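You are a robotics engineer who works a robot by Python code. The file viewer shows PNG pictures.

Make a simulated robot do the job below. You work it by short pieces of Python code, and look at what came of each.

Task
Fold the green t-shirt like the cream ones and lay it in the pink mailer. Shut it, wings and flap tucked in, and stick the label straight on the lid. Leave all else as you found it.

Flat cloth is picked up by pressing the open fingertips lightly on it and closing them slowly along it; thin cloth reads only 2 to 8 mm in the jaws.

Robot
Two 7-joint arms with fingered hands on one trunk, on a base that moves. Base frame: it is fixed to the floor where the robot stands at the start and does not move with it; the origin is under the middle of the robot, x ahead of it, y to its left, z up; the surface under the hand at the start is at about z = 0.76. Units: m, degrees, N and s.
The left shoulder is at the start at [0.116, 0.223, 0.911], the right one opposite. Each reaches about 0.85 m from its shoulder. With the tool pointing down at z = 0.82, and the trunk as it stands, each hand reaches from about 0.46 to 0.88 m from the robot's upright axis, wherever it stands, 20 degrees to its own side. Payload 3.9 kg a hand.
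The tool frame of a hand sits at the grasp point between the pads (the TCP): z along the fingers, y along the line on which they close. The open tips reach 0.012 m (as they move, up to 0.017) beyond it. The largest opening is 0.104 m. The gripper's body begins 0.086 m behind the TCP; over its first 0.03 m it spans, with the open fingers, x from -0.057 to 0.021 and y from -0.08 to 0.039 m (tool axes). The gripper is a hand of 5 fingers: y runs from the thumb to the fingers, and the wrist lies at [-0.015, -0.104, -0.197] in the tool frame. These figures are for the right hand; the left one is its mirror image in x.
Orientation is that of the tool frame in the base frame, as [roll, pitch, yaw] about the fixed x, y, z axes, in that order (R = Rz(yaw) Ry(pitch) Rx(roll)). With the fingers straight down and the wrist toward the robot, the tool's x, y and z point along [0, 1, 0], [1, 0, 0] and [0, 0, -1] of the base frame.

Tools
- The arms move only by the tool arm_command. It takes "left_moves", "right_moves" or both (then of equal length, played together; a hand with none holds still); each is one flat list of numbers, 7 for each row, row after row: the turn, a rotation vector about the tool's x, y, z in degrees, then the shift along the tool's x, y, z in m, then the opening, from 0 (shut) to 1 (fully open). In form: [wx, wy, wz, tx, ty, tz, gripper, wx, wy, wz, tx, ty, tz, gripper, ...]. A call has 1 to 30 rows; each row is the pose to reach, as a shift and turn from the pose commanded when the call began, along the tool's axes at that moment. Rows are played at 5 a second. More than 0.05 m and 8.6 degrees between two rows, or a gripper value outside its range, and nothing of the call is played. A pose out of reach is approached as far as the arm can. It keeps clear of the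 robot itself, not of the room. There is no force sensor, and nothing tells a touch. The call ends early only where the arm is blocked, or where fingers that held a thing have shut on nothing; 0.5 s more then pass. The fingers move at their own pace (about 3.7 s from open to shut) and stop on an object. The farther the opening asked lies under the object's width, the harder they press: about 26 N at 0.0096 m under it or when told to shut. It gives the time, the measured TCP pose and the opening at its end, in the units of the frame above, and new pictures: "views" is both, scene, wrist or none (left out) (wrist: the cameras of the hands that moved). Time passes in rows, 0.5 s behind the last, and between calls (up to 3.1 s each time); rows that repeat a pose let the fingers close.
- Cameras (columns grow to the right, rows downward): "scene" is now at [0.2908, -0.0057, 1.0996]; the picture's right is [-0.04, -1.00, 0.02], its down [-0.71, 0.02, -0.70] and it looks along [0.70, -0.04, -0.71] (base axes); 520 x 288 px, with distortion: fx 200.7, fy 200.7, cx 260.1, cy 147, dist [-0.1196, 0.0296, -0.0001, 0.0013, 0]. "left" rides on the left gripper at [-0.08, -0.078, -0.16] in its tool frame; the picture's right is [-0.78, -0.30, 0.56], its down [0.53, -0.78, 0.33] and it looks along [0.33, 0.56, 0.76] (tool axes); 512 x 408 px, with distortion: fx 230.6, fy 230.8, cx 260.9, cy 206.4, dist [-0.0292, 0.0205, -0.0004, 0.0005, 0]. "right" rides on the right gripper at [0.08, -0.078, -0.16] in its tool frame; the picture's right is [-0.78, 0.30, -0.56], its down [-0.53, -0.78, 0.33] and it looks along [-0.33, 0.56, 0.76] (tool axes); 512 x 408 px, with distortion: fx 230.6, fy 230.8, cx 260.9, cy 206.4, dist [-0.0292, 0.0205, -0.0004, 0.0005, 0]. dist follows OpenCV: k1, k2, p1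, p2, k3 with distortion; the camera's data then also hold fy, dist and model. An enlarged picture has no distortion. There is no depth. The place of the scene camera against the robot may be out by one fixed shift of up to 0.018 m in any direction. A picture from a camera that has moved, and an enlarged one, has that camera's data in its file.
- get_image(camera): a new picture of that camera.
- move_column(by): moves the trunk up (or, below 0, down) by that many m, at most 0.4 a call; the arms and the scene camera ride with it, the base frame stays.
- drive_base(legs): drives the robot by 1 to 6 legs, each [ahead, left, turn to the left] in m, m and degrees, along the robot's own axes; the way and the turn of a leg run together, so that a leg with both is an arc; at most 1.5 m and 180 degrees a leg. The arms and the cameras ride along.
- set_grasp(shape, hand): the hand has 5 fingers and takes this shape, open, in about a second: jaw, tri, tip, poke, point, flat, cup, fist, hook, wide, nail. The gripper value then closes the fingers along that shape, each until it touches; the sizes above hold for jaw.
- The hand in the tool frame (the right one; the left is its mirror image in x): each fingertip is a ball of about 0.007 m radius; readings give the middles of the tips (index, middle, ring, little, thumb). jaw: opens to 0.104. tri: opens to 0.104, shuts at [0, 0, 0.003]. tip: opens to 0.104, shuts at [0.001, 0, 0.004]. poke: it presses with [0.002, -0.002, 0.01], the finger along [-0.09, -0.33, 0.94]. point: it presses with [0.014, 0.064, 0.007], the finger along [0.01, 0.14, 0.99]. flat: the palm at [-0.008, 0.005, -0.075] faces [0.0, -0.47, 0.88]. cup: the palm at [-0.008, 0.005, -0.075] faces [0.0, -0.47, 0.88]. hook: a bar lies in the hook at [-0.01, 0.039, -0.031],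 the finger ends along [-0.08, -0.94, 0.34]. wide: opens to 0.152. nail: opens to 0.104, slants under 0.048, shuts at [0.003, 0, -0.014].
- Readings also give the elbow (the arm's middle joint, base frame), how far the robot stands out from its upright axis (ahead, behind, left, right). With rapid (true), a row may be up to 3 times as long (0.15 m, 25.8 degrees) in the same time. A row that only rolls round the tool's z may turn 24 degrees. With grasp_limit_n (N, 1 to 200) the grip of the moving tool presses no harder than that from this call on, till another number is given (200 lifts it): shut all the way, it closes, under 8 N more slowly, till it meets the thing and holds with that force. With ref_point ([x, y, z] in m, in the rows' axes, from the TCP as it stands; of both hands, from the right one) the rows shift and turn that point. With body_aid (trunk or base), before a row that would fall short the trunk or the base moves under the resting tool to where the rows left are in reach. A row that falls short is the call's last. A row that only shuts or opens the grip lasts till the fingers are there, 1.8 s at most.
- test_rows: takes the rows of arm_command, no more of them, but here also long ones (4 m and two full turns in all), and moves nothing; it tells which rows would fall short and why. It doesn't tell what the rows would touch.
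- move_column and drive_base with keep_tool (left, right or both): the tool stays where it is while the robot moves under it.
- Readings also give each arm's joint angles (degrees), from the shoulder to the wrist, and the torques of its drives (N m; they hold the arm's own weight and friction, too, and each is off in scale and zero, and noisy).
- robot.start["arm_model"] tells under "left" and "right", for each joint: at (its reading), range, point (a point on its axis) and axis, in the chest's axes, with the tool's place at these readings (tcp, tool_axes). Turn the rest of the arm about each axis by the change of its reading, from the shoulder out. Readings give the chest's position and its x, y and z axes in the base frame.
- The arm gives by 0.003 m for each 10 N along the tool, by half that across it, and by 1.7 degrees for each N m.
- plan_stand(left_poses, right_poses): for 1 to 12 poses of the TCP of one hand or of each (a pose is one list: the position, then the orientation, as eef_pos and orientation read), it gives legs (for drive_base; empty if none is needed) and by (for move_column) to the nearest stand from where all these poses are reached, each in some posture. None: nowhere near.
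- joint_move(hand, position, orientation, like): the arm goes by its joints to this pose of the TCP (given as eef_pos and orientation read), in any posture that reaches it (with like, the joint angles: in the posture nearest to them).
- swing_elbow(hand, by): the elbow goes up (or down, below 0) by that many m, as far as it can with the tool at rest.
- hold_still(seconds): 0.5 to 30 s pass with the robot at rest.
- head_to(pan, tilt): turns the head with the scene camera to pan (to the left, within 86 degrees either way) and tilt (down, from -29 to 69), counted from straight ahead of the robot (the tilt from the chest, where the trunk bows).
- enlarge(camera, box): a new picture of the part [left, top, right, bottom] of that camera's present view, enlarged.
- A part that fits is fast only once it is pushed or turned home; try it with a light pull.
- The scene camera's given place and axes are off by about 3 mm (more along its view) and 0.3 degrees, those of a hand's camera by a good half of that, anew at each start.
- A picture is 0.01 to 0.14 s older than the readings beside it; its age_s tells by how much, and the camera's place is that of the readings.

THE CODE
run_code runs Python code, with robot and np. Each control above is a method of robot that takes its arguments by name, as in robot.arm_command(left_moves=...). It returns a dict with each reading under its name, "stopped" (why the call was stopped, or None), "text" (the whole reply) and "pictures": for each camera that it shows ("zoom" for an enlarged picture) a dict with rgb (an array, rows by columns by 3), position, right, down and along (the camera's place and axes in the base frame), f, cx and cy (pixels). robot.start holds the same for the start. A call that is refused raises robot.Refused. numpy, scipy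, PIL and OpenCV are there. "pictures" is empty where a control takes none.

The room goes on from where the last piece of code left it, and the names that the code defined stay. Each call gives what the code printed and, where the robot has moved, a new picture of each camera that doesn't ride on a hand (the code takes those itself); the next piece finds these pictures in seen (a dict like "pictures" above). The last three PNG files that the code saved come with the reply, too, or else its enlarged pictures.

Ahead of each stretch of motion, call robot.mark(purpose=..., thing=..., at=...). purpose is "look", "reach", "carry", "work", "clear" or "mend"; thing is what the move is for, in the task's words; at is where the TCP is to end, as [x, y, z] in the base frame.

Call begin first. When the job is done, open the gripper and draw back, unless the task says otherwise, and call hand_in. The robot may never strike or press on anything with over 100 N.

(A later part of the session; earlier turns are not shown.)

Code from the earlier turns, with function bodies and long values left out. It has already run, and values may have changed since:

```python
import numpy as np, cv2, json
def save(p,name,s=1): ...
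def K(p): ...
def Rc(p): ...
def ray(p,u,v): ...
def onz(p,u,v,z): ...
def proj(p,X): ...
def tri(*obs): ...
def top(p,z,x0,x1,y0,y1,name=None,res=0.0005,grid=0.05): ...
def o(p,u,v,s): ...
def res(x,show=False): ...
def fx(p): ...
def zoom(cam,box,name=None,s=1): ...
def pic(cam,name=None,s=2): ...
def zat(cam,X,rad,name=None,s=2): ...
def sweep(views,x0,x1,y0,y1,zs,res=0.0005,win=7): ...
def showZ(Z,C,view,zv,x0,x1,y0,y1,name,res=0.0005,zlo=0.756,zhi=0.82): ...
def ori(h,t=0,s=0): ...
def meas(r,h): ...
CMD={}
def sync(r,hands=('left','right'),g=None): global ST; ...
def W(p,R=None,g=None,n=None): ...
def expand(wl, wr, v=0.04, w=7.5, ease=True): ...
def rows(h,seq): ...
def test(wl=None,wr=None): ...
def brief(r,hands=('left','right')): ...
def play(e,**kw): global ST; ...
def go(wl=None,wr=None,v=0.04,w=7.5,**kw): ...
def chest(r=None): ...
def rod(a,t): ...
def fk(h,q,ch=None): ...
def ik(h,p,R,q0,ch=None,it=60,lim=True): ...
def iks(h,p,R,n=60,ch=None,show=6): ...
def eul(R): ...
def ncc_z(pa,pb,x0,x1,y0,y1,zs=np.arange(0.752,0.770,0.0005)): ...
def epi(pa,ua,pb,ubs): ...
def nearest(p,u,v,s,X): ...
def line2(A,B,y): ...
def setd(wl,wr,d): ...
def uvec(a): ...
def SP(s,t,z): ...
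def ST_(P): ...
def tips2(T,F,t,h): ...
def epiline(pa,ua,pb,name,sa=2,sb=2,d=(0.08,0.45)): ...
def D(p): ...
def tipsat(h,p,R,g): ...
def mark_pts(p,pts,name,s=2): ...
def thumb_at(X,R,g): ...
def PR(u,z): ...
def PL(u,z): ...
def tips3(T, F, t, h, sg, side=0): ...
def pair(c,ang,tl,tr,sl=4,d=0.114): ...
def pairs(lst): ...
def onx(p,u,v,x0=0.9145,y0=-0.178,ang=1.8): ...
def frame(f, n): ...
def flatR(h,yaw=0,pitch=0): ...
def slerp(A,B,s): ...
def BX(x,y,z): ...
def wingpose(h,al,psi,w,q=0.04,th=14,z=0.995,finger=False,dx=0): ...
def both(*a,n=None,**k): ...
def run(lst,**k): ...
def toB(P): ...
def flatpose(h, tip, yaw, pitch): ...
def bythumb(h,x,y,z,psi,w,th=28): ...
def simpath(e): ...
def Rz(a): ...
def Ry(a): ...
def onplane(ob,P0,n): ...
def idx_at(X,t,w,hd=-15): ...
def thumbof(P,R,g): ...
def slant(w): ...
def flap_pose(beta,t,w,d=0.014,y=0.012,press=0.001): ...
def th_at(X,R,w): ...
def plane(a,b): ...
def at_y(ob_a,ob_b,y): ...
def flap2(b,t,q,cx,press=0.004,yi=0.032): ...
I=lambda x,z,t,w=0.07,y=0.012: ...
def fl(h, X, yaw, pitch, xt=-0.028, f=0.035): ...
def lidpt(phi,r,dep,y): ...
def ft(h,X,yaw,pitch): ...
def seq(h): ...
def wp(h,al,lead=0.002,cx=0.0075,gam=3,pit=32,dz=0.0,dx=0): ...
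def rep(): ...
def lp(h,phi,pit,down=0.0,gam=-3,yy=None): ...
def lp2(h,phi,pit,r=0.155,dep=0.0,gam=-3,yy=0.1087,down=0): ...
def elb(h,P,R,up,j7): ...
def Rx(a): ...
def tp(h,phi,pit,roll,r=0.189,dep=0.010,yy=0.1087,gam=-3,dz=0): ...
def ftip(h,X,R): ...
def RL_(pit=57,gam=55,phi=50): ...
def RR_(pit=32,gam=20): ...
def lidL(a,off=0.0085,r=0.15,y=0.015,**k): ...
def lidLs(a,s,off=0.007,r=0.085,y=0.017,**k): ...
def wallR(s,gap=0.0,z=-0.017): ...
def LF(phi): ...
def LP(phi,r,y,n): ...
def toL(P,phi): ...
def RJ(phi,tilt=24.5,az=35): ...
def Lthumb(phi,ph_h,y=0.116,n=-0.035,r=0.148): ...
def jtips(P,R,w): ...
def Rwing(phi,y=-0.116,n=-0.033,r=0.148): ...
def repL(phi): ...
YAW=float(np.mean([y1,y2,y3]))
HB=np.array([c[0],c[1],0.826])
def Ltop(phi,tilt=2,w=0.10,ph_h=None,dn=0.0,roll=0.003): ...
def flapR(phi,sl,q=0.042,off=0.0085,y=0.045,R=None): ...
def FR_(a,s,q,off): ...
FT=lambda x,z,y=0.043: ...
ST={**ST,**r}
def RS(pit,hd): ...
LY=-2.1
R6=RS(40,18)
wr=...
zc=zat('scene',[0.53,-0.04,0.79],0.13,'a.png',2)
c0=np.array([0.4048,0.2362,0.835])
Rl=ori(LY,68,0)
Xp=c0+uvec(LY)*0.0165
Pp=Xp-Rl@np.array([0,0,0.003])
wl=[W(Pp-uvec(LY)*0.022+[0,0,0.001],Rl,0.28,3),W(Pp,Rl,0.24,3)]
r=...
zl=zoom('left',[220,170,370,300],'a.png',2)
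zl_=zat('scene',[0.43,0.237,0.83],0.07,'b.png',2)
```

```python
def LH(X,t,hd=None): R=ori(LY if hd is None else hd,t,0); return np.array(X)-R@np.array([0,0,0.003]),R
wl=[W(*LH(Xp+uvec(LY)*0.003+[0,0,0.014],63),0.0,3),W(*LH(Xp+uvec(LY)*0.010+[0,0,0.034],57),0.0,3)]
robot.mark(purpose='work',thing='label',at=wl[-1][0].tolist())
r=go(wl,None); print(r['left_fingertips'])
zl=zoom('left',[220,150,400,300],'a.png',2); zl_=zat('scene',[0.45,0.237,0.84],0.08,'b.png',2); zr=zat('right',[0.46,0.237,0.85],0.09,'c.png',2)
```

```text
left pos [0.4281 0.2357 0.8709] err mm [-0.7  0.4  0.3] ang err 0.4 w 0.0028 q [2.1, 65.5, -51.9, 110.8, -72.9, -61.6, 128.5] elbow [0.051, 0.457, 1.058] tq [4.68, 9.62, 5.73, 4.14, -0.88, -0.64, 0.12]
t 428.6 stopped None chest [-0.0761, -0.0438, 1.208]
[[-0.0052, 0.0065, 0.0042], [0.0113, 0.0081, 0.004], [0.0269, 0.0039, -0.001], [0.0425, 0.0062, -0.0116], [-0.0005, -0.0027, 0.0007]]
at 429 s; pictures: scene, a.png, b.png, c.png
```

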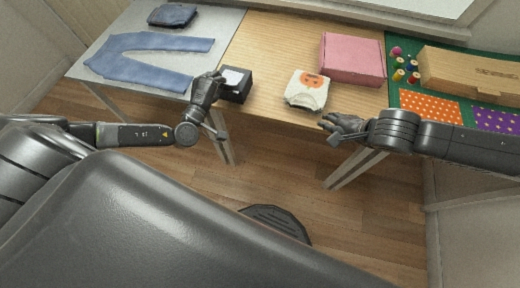

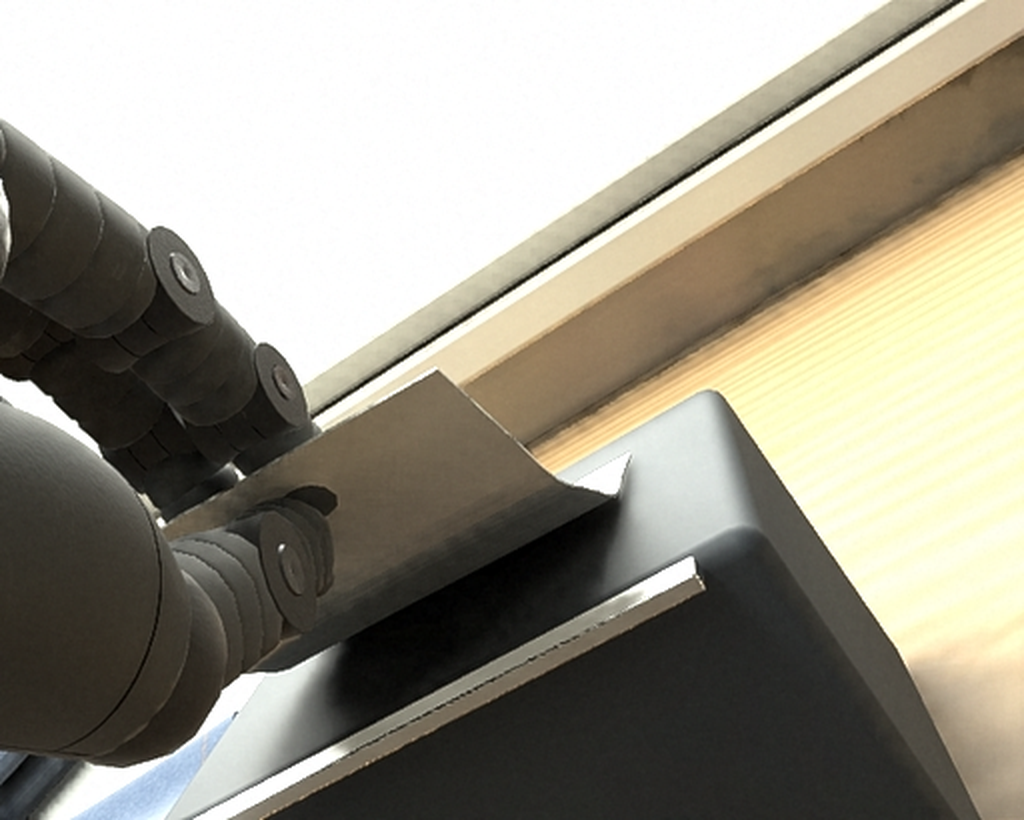

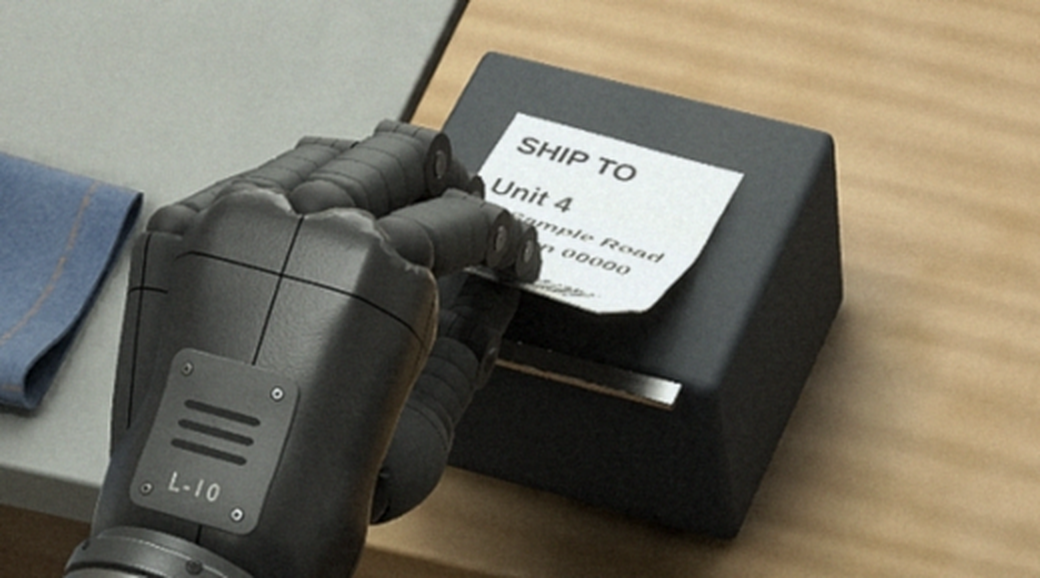

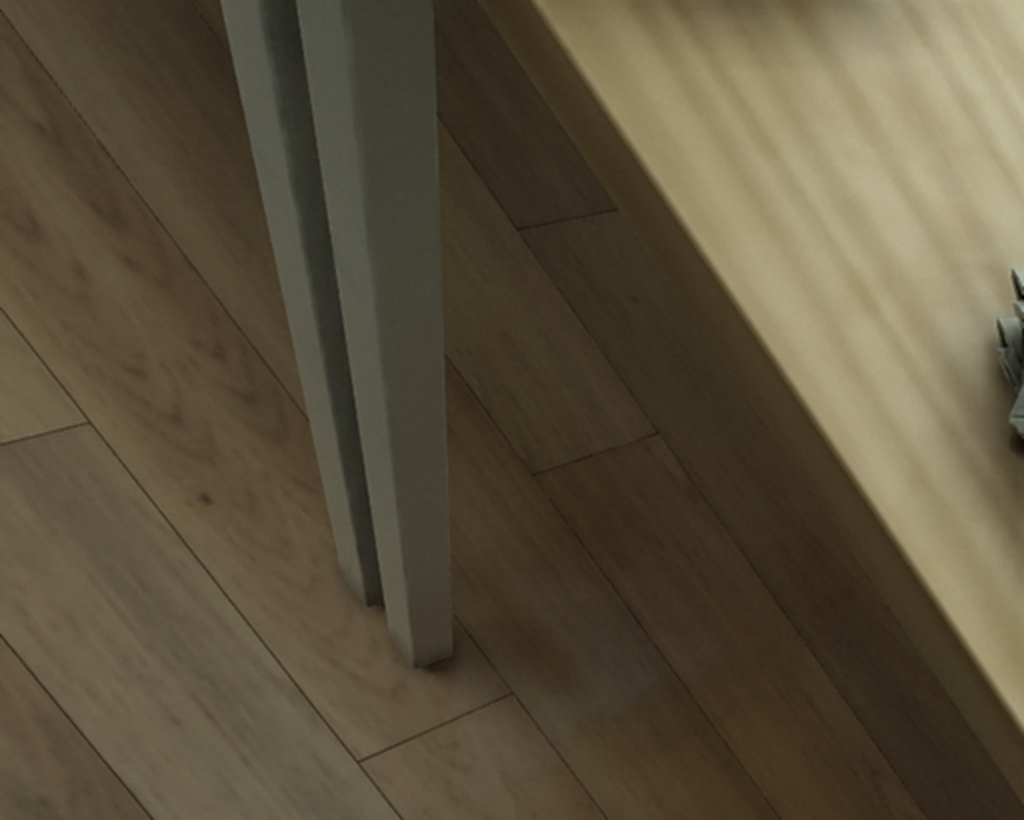

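```python
wl=[W(*LH(Xp+uvec(LY)*0.020+[0,0,0.056],54),0.0,3),W(*LH(Xp+uvec(LY)*0.030+[0,0,0.085],52),0.0,3),W(*LH(Xp+uvec(LY)*0.030+[0,0,0.135],52),0.0,3)]
robot.mark(purpose='carry',thing='label',at=wl[-1][0].tolist())
r=go(wl,None,grasp_limit_n=8); print(r['left_fingertips'])
zl=zoom('left',[220,150,440,330],'a.png',2); zl_=zat('scene',[0.47,0.237,0.92],0.10,'b.png',2)
```

```text
left pos [0.4477 0.235  0.9722] err mm [-1.2  0.4  0.4] ang err 0.2 w 0.0023 q [7.7, 78.3, -44.4, 127.2, -46.9, -57.3, 114.3] elbow [0.063, 0.481, 1.13] tq [4.67, 10.84, 6.53, 3.84, -0.95, -0.51, 0.11]
t 431.1 stopped None chest [-0.076, -0.0437, 1.208]
[[-0.0052, 0.0065, 0.0042], [0.0113, 0.0081, 0.004], [0.0273, 0.0051, -0.0017], [0.0425, 0.0054, -0.0131], [0.0003, -0.0034, 0.0022]]
at 431 s; pictures: scene, a.png, b.png
```

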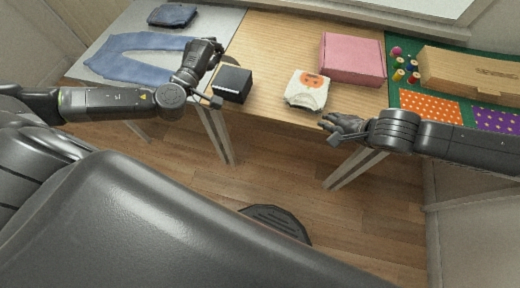

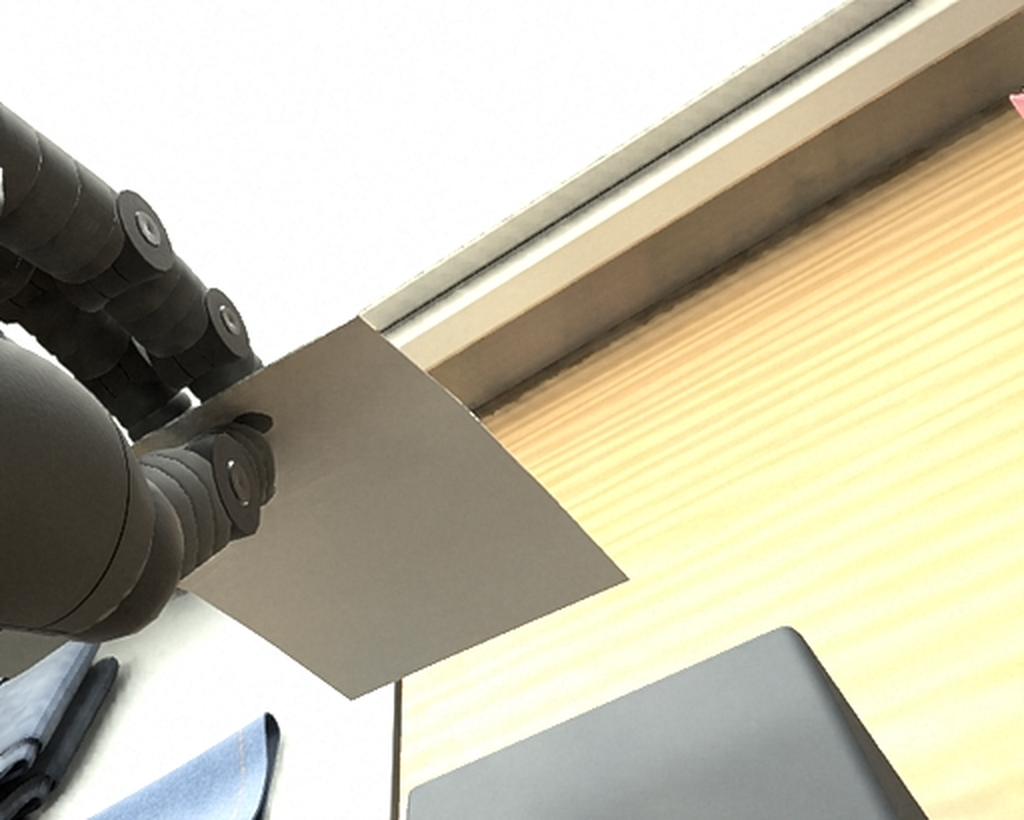

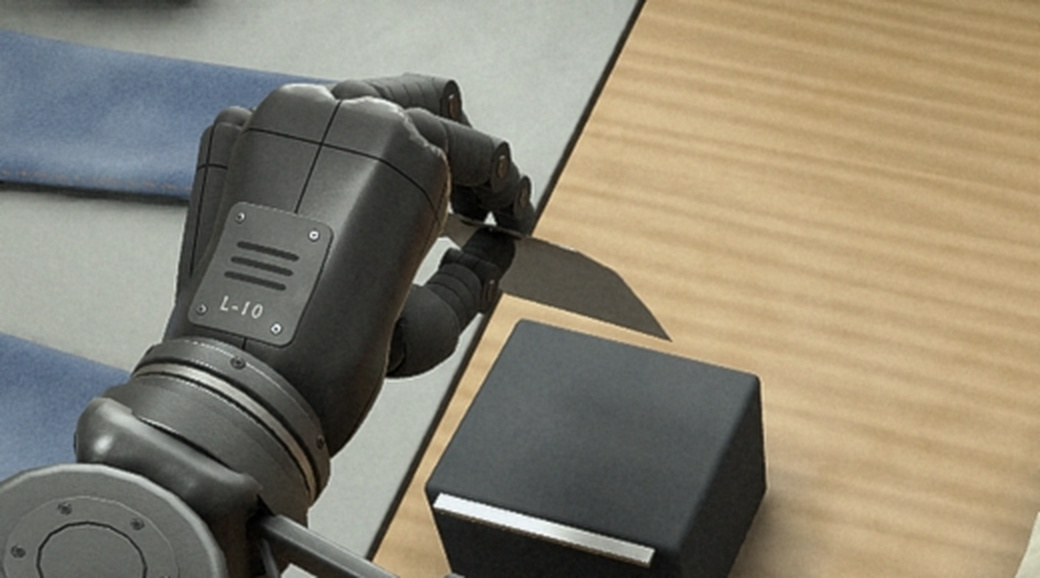

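```python
pm,Rm=meas(ST,'left'); Xn=pm+Rm@np.array([0,0,0.003]); Hh=Rz(LY)
fr,e1=tri(o(zl,629,579,2),o(zl_,671,341,2)); nr,e2=tri(o(zl,358,315,2),o(zl_,537,238,2)); mid,e3=tri(o(zl,472,410,2),o(zl_,615,270,2))
print('fr',(Hh.T@(fr-Xn)).round(4),e1,'nr',(Hh.T@(nr-Xn)).round(4),e2,'mid',(Hh.T@(mid-Xn)).round(4),e3,np.linalg.norm(fr-nr))
def at_dist(ob,X,L):
    oo,d=ray(*ob); b=(X-oo)@d; c=np.linalg.norm(X-oo)**2-L*L; s=np.sqrt(max(b*b-c,0)); return [oo+d*(b-s),oo+d*(b+s)]
for X in at_dist(o(zl,352,699,2),fr,0.0765): print('fl?',(Hh.T@(X-Xn)).round(4))
zb=zat('scene',BX(-0.11,0,0.828),0.15,'a.png',2)
```

```text
fr [ 0.0491 -0.0389 -0.0817] [0.0006, 0.0006] nr [-0.0163 -0.0326  0.0138] [0.0067, 0.0067] mid [ 0.0149 -0.0377 -0.0203] [0.0009, 0.0009] 0.11592103980481107
fl? [-0.004   0.0072 -0.0515]
fl? [ 0.0557  0.0373 -0.0827]
at 431 s; pictures: a.png
```

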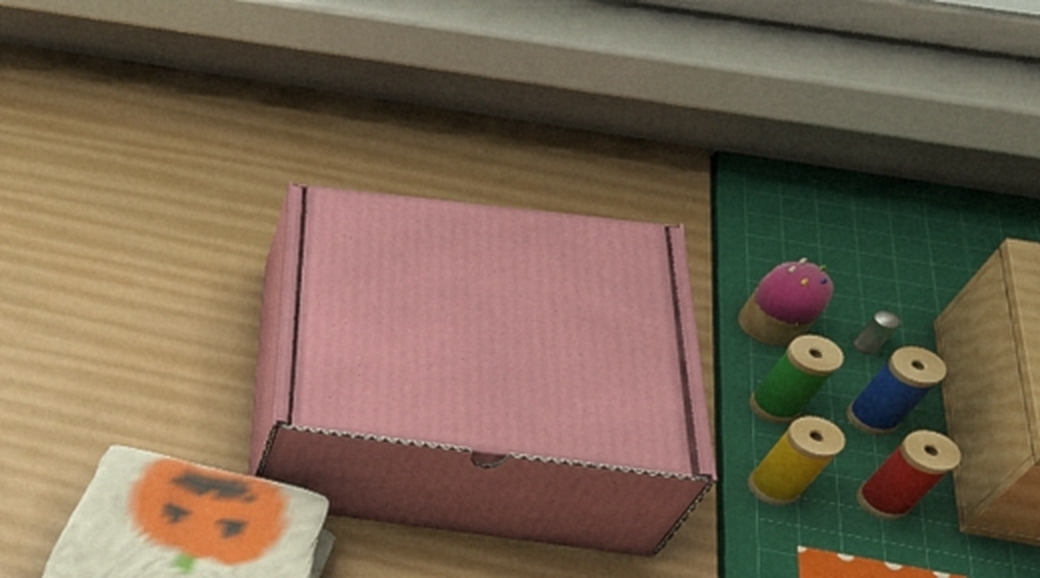

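```python
C4={k:onz(*o(zb,u,v,2),0.828) for k,(u,v) in {'BL':(290,184),'BR':(684,226),'FL':(274,422),'FR':(716,479)}.items()}
for k in C4: print(k,C4[k].round(4),toB(C4[k]))
def ang(d): return np.degrees(np.arctan2(d[1],d[0]))
print(ang(C4['BL']-C4['FL']),ang(C4['BR']-C4['FR']),ang(C4['FL']-C4['FR'])-90,ang(C4['BL']-C4['BR'])-90)
XF=-0.111-0.0565+0.0165   # pinch point when the label lies centred
keyL=[(LH(BX(XF+0.0455,0,0.826+0.12),52,YAW)),(LH(BX(XF+0.003,0,0.826+0.018),54,YAW)),(LH(BX(XF-0.06,0,0.826+0.03),54,YAW))]
keyR=[ftip('right',BX(-0.09,-0.15,0.88),RR_(35,60)),ftip('right',BX(-0.075,0.005,0.834),RR_(35,60)),ftip('right',BX(-0.06,0.0,0.834),RR_(6,15))]
for fw,lf in ((0.27,0),(0.26,-0.05),(0.22,-0.06)):
    d=uvec(-8)*fw+uvec(82)*lf; print('stand',fw,lf,(np.array([-0.0537,-0.049,0])+d).round(3))
    for h,keys in (('left',keyL),('right',keyR)):
        q=np.array(ST[h+'_joint angles'],float); p0,R0=CMD[h][0],CMD[h][1]
        for P,R in keys:
            for s in np.linspace(0.05,1,20): q,err=ik(h,p0+(P-d-p0)*s,slerp(R0,R,s),q)
            p0,R0=P-d,R; pts=fk(h,q)[2]; print('   ',h,q.round(0),(pts[3]+d).round(3),(pts[5]+d).round(3),round(err,4))
```

```text
BL [ 0.8635 -0.0446  0.828 ] [-0.0105  0.1303  0.002 ]
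BR [ 0.8929 -0.2957  0.828 ] [-0.0064 -0.1225  0.002 ]
FL [ 0.6457 -0.0693  0.828 ] [-0.2297  0.1275  0.002 ]
FR [ 0.6726 -0.3197  0.828 ] [-0.228  -0.1243  0.002 ]
6.478936178139595 6.197332965164155 6.117107981342642 6.674205297423043
stand 0.27 0 [ 0.214 -0.087  0.   ]
    left [ 37.   0. -62.  84. -55. -78.  79.] [0.455 0.09  0.946] [ 0.56  -0.191  0.987] 0.0
    left [ 29.  -1. -69.  72. -66. -78.  96.] [0.417 0.088 0.923] [ 0.516 -0.195  0.877] 0.0001
    left [ 24.  -0. -73.  82. -69. -85.  90.] [0.39  0.094 0.908] [ 0.453 -0.202  0.889] 0.0
    right [ 81.  35. -97.  49. 121. -62. -71.] [ 0.446 -0.515  1.158] [ 0.739 -0.505  1.082] 0.0
    right [  79.   24. -102.   58.  114.  -48.  -51.] [ 0.478 -0.463  1.141] [ 0.739 -0.349  1.036] 0.0001
    right [ 42.  30. -73.  88.   2. -31.  56.] [ 0.371 -0.481  0.991] [ 0.583 -0.276  0.92 ] 0.0
stand 0.26 -0.05 [ 0.197 -0.135  0.   ]
    left [ 36.   8. -60.  90. -52. -75.  78.] [0.442 0.085 0.945] [ 0.56  -0.191  0.987] 0.0
    left [ 29.   7. -67.  79. -64. -76.  95.] [0.403 0.083 0.92 ] [ 0.516 -0.195  0.877] 0.0001
    left [ 23.   7. -70.  89. -68. -82.  90.] [0.375 0.091 0.906] [ 0.453 -0.202  0.889] 0.0
    right [ 81.  30. -96.  48. 119. -61. -66.] [ 0.447 -0.539  1.155] [ 0.739 -0.505  1.082] 0.0
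    right [  78.   16. -101.   52.  113.  -49.  -49.] [ 0.479 -0.47   1.134] [ 0.739 -0.349  1.036] 0.0001
    right [ 46.  23. -77.  82.  -0. -34.  61.] [ 0.385 -0.494  0.992] [ 0.583 -0.276  0.92 ] 0.0
stand 0.22 -0.06 [ 0.156 -0.139  0.   ]
    left [ 40.   7. -59.  82. -49. -70.  81.] [0.418 0.076 0.96 ] [ 0.56  -0.191  0.987] 0.0
    left [ 33.   6. -65.  72. -63. -71.  98.] [0.381 0.07  0.932] [ 0.516 -0.195  0.877] 0.0001
    left [ 27.   7. -68.  84. -65. -78.  92.] [0.354 0.083 0.916] [ 0.453 -0.202  0.889] 0.0
    right [ 80.  13. -91.  15. 121. -71. -80.] [ 0.446 -0.455  1.143] [ 0.739 -0.505  1.082] 0.0001
    right [ 76.   3. -96.  25. 117. -57. -63.] [ 0.453 -0.403  1.121] [ 0.739 -0.349  1.036] 0.0001
    right [ 50.  17. -77.  71.   5. -29.  58.] [ 0.367 -0.473  1.001] [ 0.583 -0.276  0.92 ] 0.0
at 431 s; pictures: none, as the robot has not moved
```

```python
print(CMD, HB, YAW, XF, LY)
p1=pic('scene','a.png',2); p2=pic('left','b.png',2); p3=pic('right','c.png',2)
```

```text
{'left': [array([0.4489, 0.2346, 0.9718]), array([[ 0.0366,  0.6152,  0.7875],
       [ 0.9993, -0.0226, -0.0289],
       [ 0.    ,  0.788 , -0.6157]]), 0.0], 'right': [array([ 0.3075, -0.1561,  0.8595]), array([[-0.4225,  0.8927, -0.1558],
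       [ 0.9061,  0.4163, -0.0726],
       [-0.    , -0.1719, -0.985 ]]), 1.0]} [ 0.887  -0.1732  0.826 ] 5.735033829094558 -0.15100000000000002 -2.1
at 431 s; pictures: a.png, b.png, c.png
```

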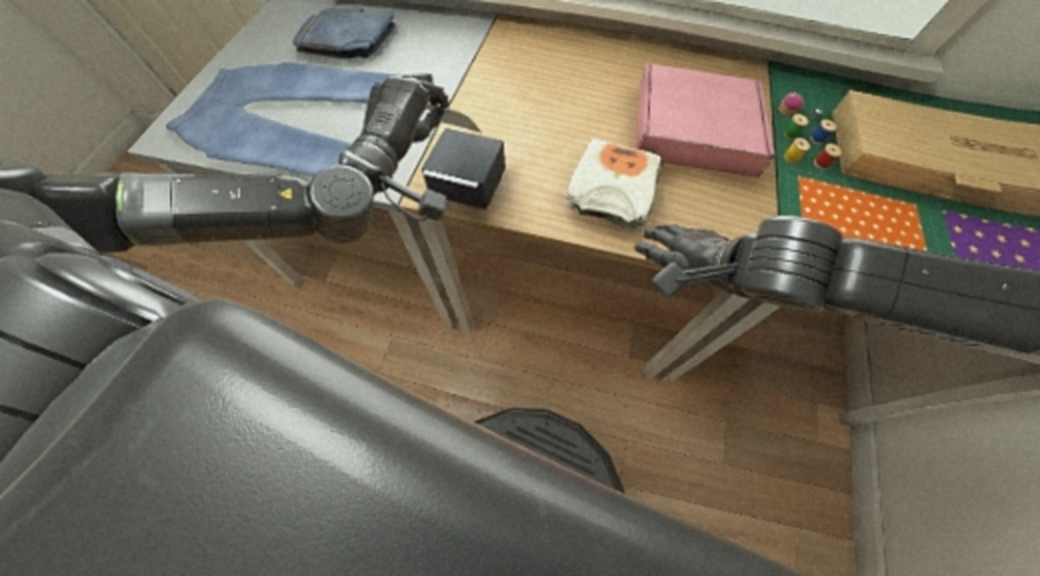

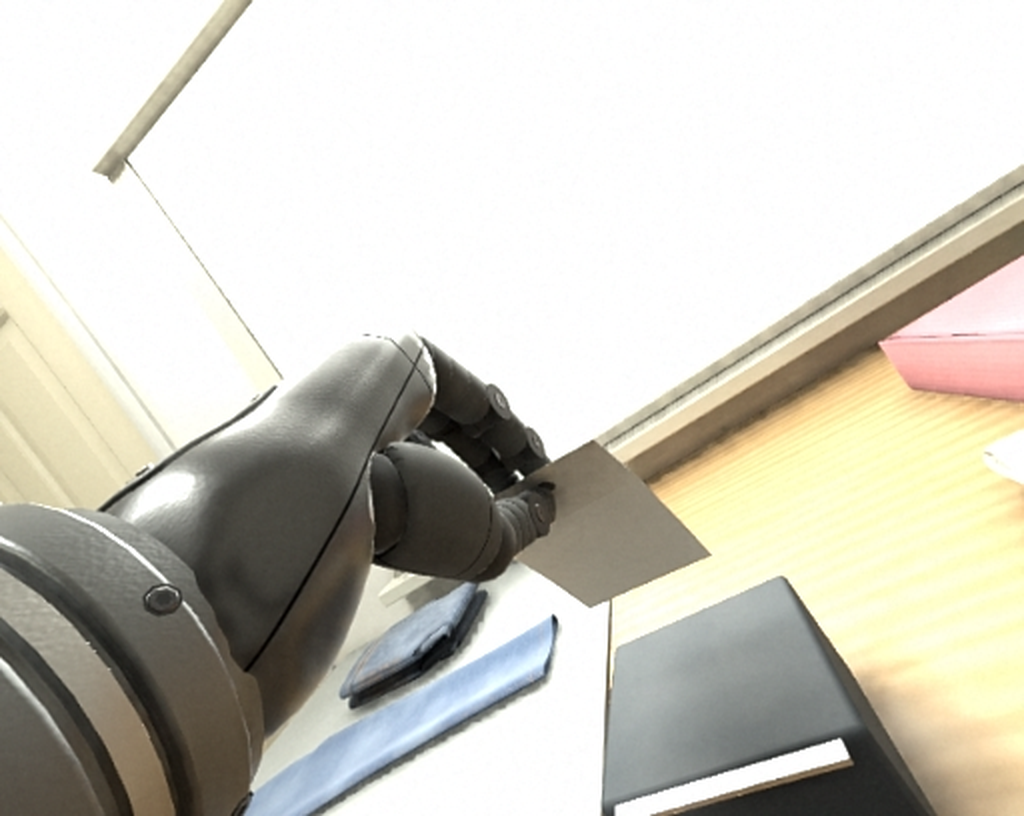

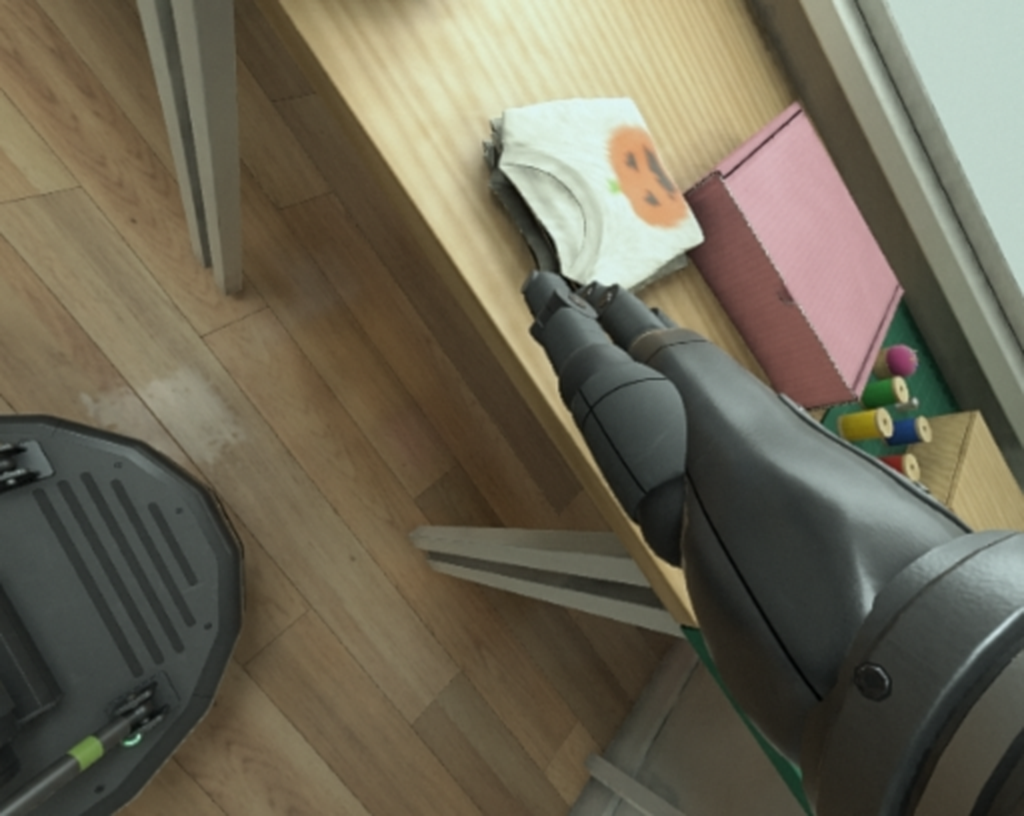

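```python
robot.mark(purpose='carry',thing='label',at=[0.715,0.197,0.972])
r=robot.drive_base(legs=[[0.27,0,0]]); print(r['text']); sync(r)
p1=pic('scene','a.png',2)
```

```text
time_s: 432.9
left_eef_pos: [0.7204, 0.1947, 0.9712]
left_orientation: [128.0, 0.1, 87.9]
left_grip_width: 0.0023
left_shape: jaw
left_fingertips: [[-0.0052, 0.0065, 0.0042], [0.0113, 0.0081, 0.004], [0.0273, 0.0051, -0.0017], [0.0425, 0.0054, -0.0131], [0.0003, -0.0034, 0.0022]]
left_joint angles: [7.4, 78.6, -44.4, 127.6, -47.2, -57.7, 114.6]
left_joint torques: [4.25, 11.13, 6.05, 4.04, -0.94, -0.55, 0.12]
left_elbow: [0.333, 0.443, 1.131]
right_eef_pos: [0.5782, -0.1957, 0.8592]
right_orientation: [-170.1, -0.2, 114.9]
right_grip_width: 0.0959
right_shape: flat
right_fingertips: [[0.0115, 0.0955, -0.0252], [-0.0092, 0.1055, -0.0197], [-0.0317, 0.0984, -0.0232], [-0.0559, 0.075, -0.0376], [0.0406, 0.0565, -0.0468]]
right_joint angles: [83.9, 34.9, -109.2, 119.9, 46.7, -59.5, 66.2]
right_joint torques: [14.25, 1.07, 6.46, 1.68, -0.69, 0.3, 0.16]
right_elbow: [0.45, -0.52, 1.167]
trunk travel left (down, up): [-0.322, 0.069]
robot x, y, heading: [0.2176, -0.0869, -8.0]
stands out: [0.49, 0.35, 0.62, 0.46]
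chest position: [0.1993, -0.0831, 1.2081]
chest axes: [[0.9894, -0.1431, -0.0236], [0.1431, 0.9897, -0.0012], [0.0235, -0.0022, 0.9997]]
head pan, tilt: [24.9, 64.1]
at 433 s; pictures: scene, a.png
```

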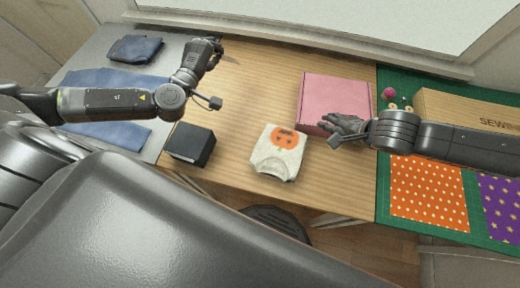

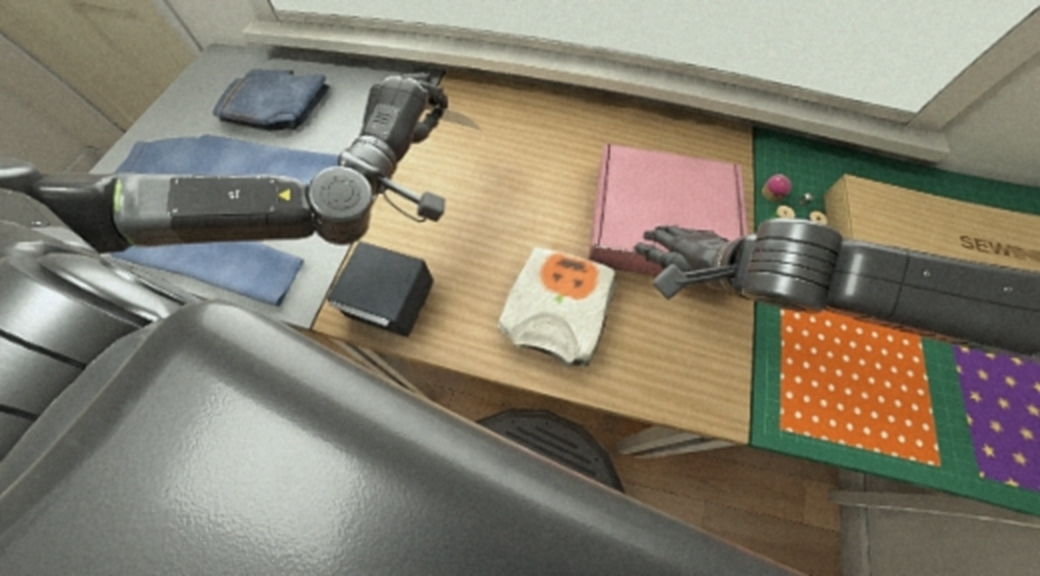

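```python
print(CMD)
pz=zat('scene',[0.77,-0.182,0.826],0.17,'a.png',2)
print(pz['rgb'].shape)
for n,X in dict(BL=(0.8635,-0.0446),BR=(0.8929,-0.2957),FL=(0.6457,-0.0693),FR=(0.6726,-0.3197)).items():
    print(n,np.round(proj(pz,np.array([*X,0.828]))[0]*2,1))
pl=pic('left','b.png',2)
```

```text
{'left': [array([0.7204, 0.1947, 0.9712]), array([[ 0.0366,  0.6153,  0.7874],
       [ 0.9993, -0.0212, -0.0299],
       [-0.0017,  0.788 , -0.6157]]), 0.0], 'right': [array([ 0.5782, -0.1957,  0.8592]), array([[-0.421 ,  0.8933, -0.1574],
       [ 0.907 ,  0.4153, -0.0693],
       [ 0.0035, -0.1719, -0.9851]]), 1.0]}
(289, 520, 3)
BL [305.8 157.2]
BR [676.3 202.9]
FL [273.9 420.5]
FR [696.6 484.9]
at 433 s; pictures: a.png, b.png
```

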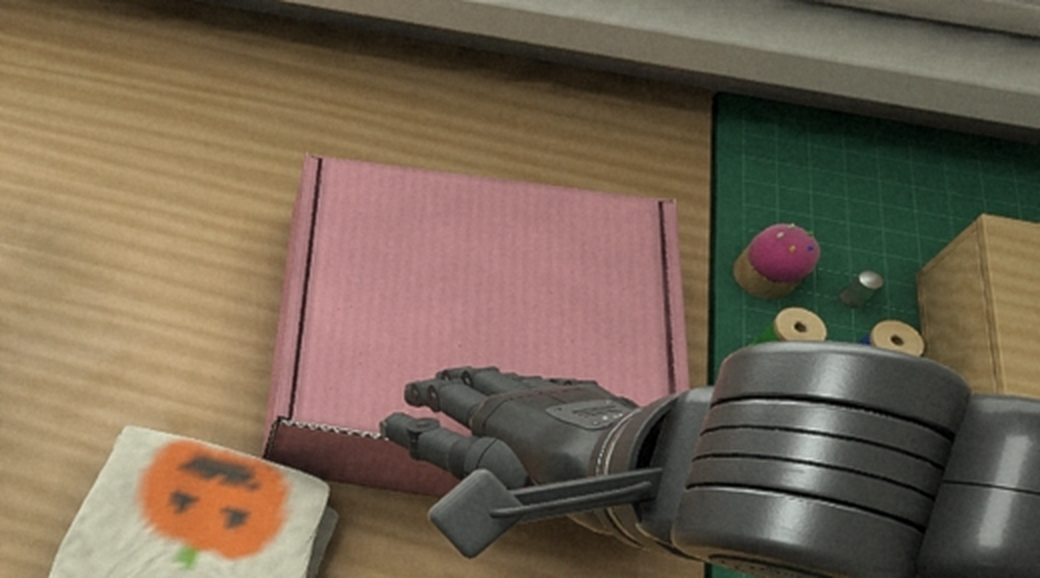

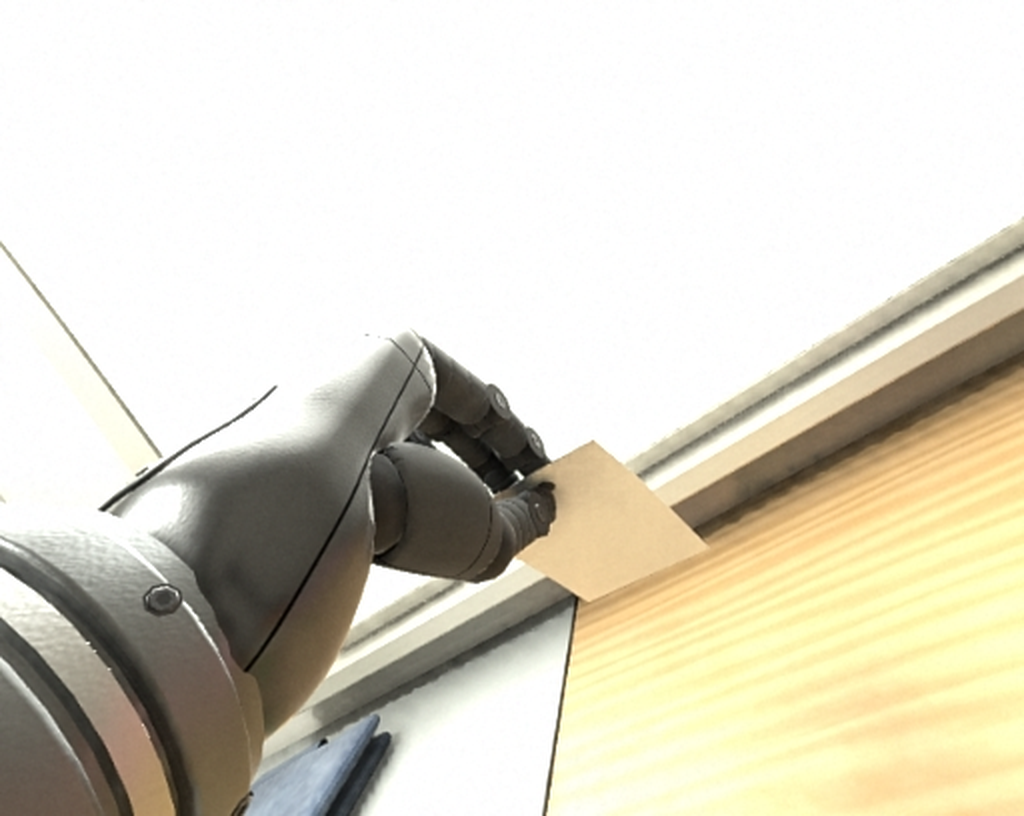

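```python
BLp=onz(*o(pz,305,154,2),0.828); BRp=onz(*o(pz,676,199,2),0.828); FLp=onz(*o(pz,275,418,2),0.828)
g1=onz(*o(pz,320,160,2),0.828); g2=onz(*o(pz,290,416,2),0.828); g3=onz(*o(pz,660,204,2),0.828); g4=onz(*o(pz,672,390,2),0.828)
print(BLp,BRp,FLp, ang(BLp-BRp)-90, ang(BLp-FLp), ang(g1-g2), ang(g3-g4))
HB=np.array([*(0.5*(BLp+BRp))[:2],0.826]); YAW=6.3
print(HB, toB(FLp), toB(g1),toB(g2),toB(g3),toB(g4))
ZL=0.8265
Pl,Rl=LH(BX(XF+0.0455,0,ZL+0.082+0.022),52,YAW)
Pr,Rr=ftip('right',BX(-0.085,-0.13,0.875),RR_(35,60))
print(Pl,Pr)
wl=[W(Pl,Rl,0.0,n=11)]
wr=[W(Pr,Rr,1.0,n=8),W(Pr,Rr,1.0,n=3)]
test(wl,wr)
e=expand(wl,wr,0.04,8.4); 
try: simpath(e)
except Exception as ex: print(ex)
```

```text
[ 0.8667 -0.0431  0.828 ] [ 0.8968 -0.2951  0.828 ] [ 0.6479 -0.0693  0.828 ] 6.798071992775917 6.828871769884045 6.325368838915375 6.2687379670253005
[ 0.8818 -0.1691  0.826 ] [-0.2215  0.1249  0.002 ] [-0.0049  0.116   0.002 ] [-0.2184  0.1159  0.002 ] [-0.0053 -0.1159  0.002 ] [-0.1582 -0.1159  0.002 ]
[ 0.7746 -0.1809  0.9323] [ 0.7584 -0.4023  0.8689]
every row is in reach
left fingertips at the last pose, as now bent (base frame): [[0.781, -0.186, 0.936], [0.779, -0.169, 0.937], [0.772, -0.154, 0.938], [0.762, -0.139, 0.945], [0.771, -0.181, 0.929]]
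right fingertips at the last pose, as now bent (base frame): [[0.785, -0.308, 0.883], [0.809, -0.308, 0.877], [0.826, -0.324, 0.881], [0.838, -0.352, 0.898], [0.745, -0.329, 0.91]]
left [ 11.  70. -45. 128. -44. -59. 104.] [0.346 0.427 1.083] 0.0
left [ 17.  53. -49. 126. -43. -65.  89.] [0.373 0.374 1.011] 0.0
left [ 22.  39. -53. 120. -46. -70.  81.] [0.401 0.308 0.963] 0.0
left [ 26.  25. -57. 112. -50. -74.  77.] [0.424 0.236 0.937] 0.0
left [ 30.  13. -60. 100. -54. -77.  77.] [0.44  0.164 0.929] 0.0
left [ 34.   1. -62.  85. -58. -78.  80.] [0.45  0.092 0.936] 0.0
left [ 34.   1. -62.  85. -58. -78.  80.] [0.45  0.092 0.936] 0.0
left [ 34.   1. -62.  85. -58. -78.  80.] [0.45  0.092 0.936] 0.0
right [  86.   38. -110.  117.   51.  -53.   57.] [ 0.444 -0.53   1.175] 0.0
right [  89.   41. -113.  109.   63.  -43.   36.] [ 0.432 -0.545  1.192] 0.0
right [  92.   42. -115.  100.   81.  -37.    9.] [ 0.427 -0.55   1.201] 0.0001
right [  89.   43. -112.   88.  100.  -39.  -20.] [ 0.425 -0.551  1.193] 0.0
right [  85.   41. -105.   74.  113.  -48.  -45.] [ 0.432 -0.543  1.176] 0.0
right [ 82.  35. -99.  55. 121. -59. -67.] [ 0.451 -0.52   1.16 ] 0.0001
right [ 82.  35. -99.  55. 121. -59. -67.] [ 0.451 -0.52   1.16 ] 0.0001
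right [ 82.  35. -99.  55. 121. -59. -67.] [ 0.451 -0.52   1.16 ] 0.0001
at 433 s; pictures: scene
```

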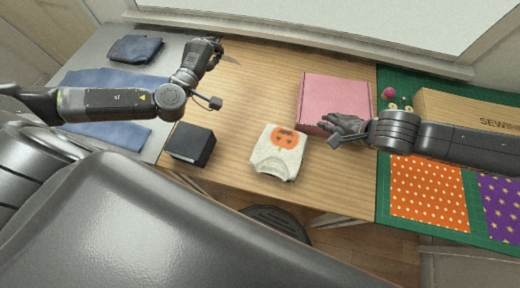

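```python
for h,(P,R),sx in (('left',(Pl,Rl),-1),('right',(Pr,Rr),1)):
    print(h,'wrist',np.round(P+R@np.array([-0.015*sx,-0.104,-0.197]),3),'cam',np.round(P+R@np.array([0.08*sx,-0.078,-0.16]),3))
wrist=Pr+Rr@np.array([-0.015,-0.104,-0.197]); assert wrist[2]>0.98
robot.mark(purpose='carry',thing='label',at=[float(v) for v in Pl])
r=go(wl,wr,w=8.4); print(ST['text'] if isinstance(ST,dict) else r)
pz=zat('scene',[0.77,-0.182,0.85],0.15,'a.png',2); pl=pic('left','b.png',2); pr=pic('right','c.png',2)
```

```text
left wrist [ 0.555 -0.19   0.972] cam [ 0.61  -0.28   0.969]
right wrist [ 0.74  -0.481  1.077] cam [ 0.662 -0.423  1.037]
left pos [ 0.7728 -0.1807  0.9331] err mm [-1.8  0.2  0.8] ang err 0.0 w 0.0 q [34.0, 1.2, -62.2, 85.8, -57.1, -78.3, 79.6] elbow [0.447, 0.094, 0.938] tq [10.61, -4.2, 3.84, 6.21, -1.17, 0.16, 0.02]
right pos [ 0.7561 -0.4026  0.87  ] err mm [-2.3 -0.3  1.1] ang err 0.2 w 0.0959 q [81.4, 35.7, -97.1, 56.0, 118.3, -59.3, -64.9] elbow [0.446, -0.523, 1.159] tq [19.2, 1.03, 6.35, -0.67, 0.53, 0.3, 0.19]
t 436.8 stopped None chest [0.1953, -0.0856, 1.2081]
time_s: 436.8
left_eef_pos: [0.7728, -0.1807, 0.9331]
left_orientation: [128.0, 0.0, 96.3]
left_grip_width: 0.0
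left_shape: jaw
left_fingertips: [[-0.0061, 0.0057, 0.0046], [0.0104, 0.007, 0.004], [0.0273, 0.0051, -0.0017], [0.0429, 0.0035, -0.012], [0.0004, -0.0052, 0.002]]
left_joint angles: [34.0, 1.2, -62.2, 85.8, -57.1, -78.3, 79.6]
left_joint torques: [10.61, -4.2, 3.84, 6.21, -1.17, 0.16, 0.02]
left_elbow: [0.447, 0.094, 0.938]
right_eef_pos: [0.7561, -0.4026, 0.87]
right_orientation: [-172.9, 0.1, 156.2]
right_grip_width: 0.0959
right_shape: flat
right_fingertips: [[0.0115, 0.0955, -0.0252], [-0.0092, 0.1055, -0.0197], [-0.0317, 0.0984, -0.0232], [-0.0559, 0.075, -0.0376], [0.0406, 0.0565, -0.0468]]
right_joint angles: [81.4, 35.7, -97.1, 56.0, 118.3, -59.3, -64.9]
right_joint torques: [19.2, 1.03, 6.35, -0.67, 0.53, 0.3, 0.19]
right_elbow: [0.446, -0.523, 1.159]
left joints allow a turn about the tool's z of: [290.0, -30.0]
right joints allow a turn about the tool's z of: [40.0, -30.0]
trunk travel left (down, up): [-0.322, 0.069]
robot x, y, heading: [0.2177, -0.0869, -8.0]
stands out: [0.66, 0.35, 0.29, 0.46]
chest position: [0.1953, -0.0856, 1.2081]
chest axes: [[0.9895, -0.1431, -0.0203], [0.1432, 0.9897, 0.0014], [0.0199, -0.0043, 0.9998]]
head pan, tilt: [24.9, 64.1]
at 437 s; pictures: scene, a.png, b.png, c.png
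```

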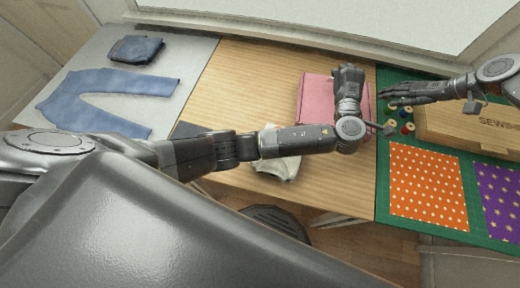

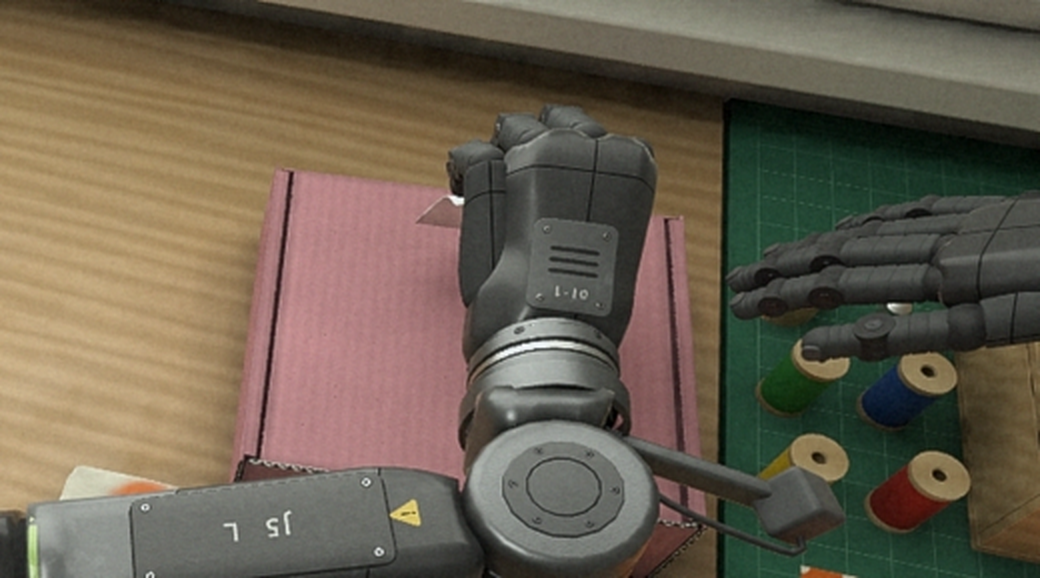

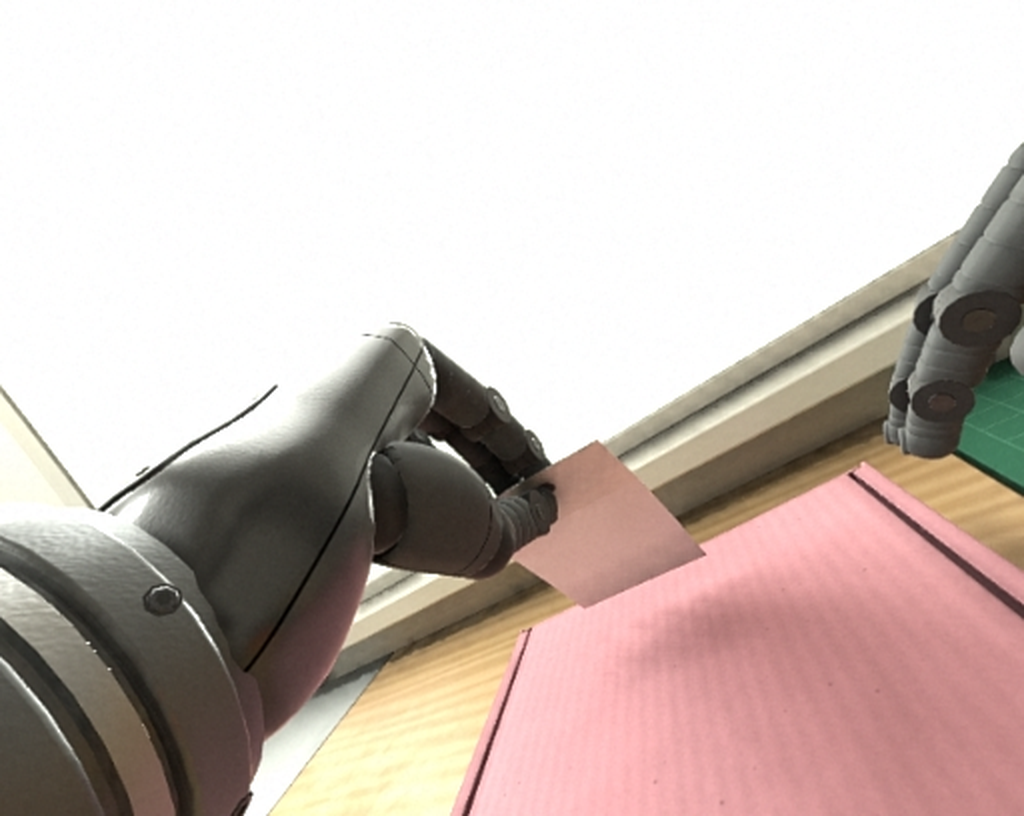

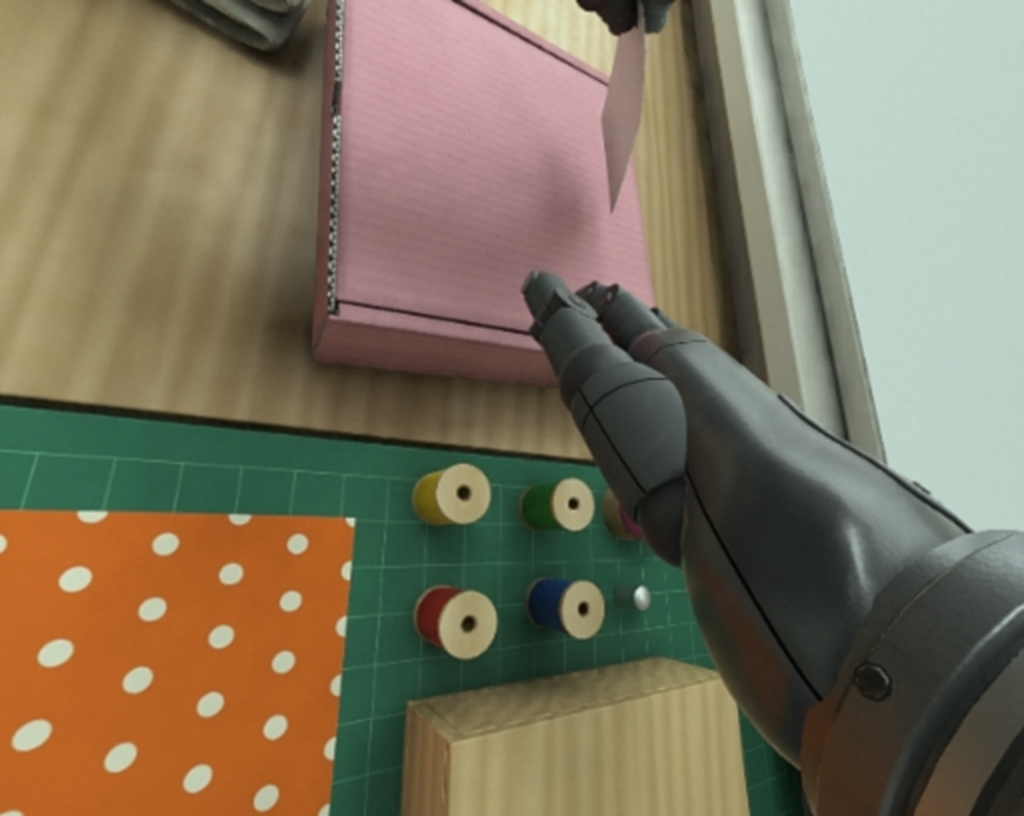

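```python
Xe=BX(XF+0.0455+0.052,0,0.85)
zl=zat('left',Xe+[0,0,0.02],0.075,'a.png',2); zr=zat('right',Xe+[-0.01,0,0.03],0.08,'b.png',2); zs=zat('scene',Xe+[0,0.03,0.01],0.06,'c.png',2)
```

```text
at 437 s; pictures: a.png, b.png, c.png
```

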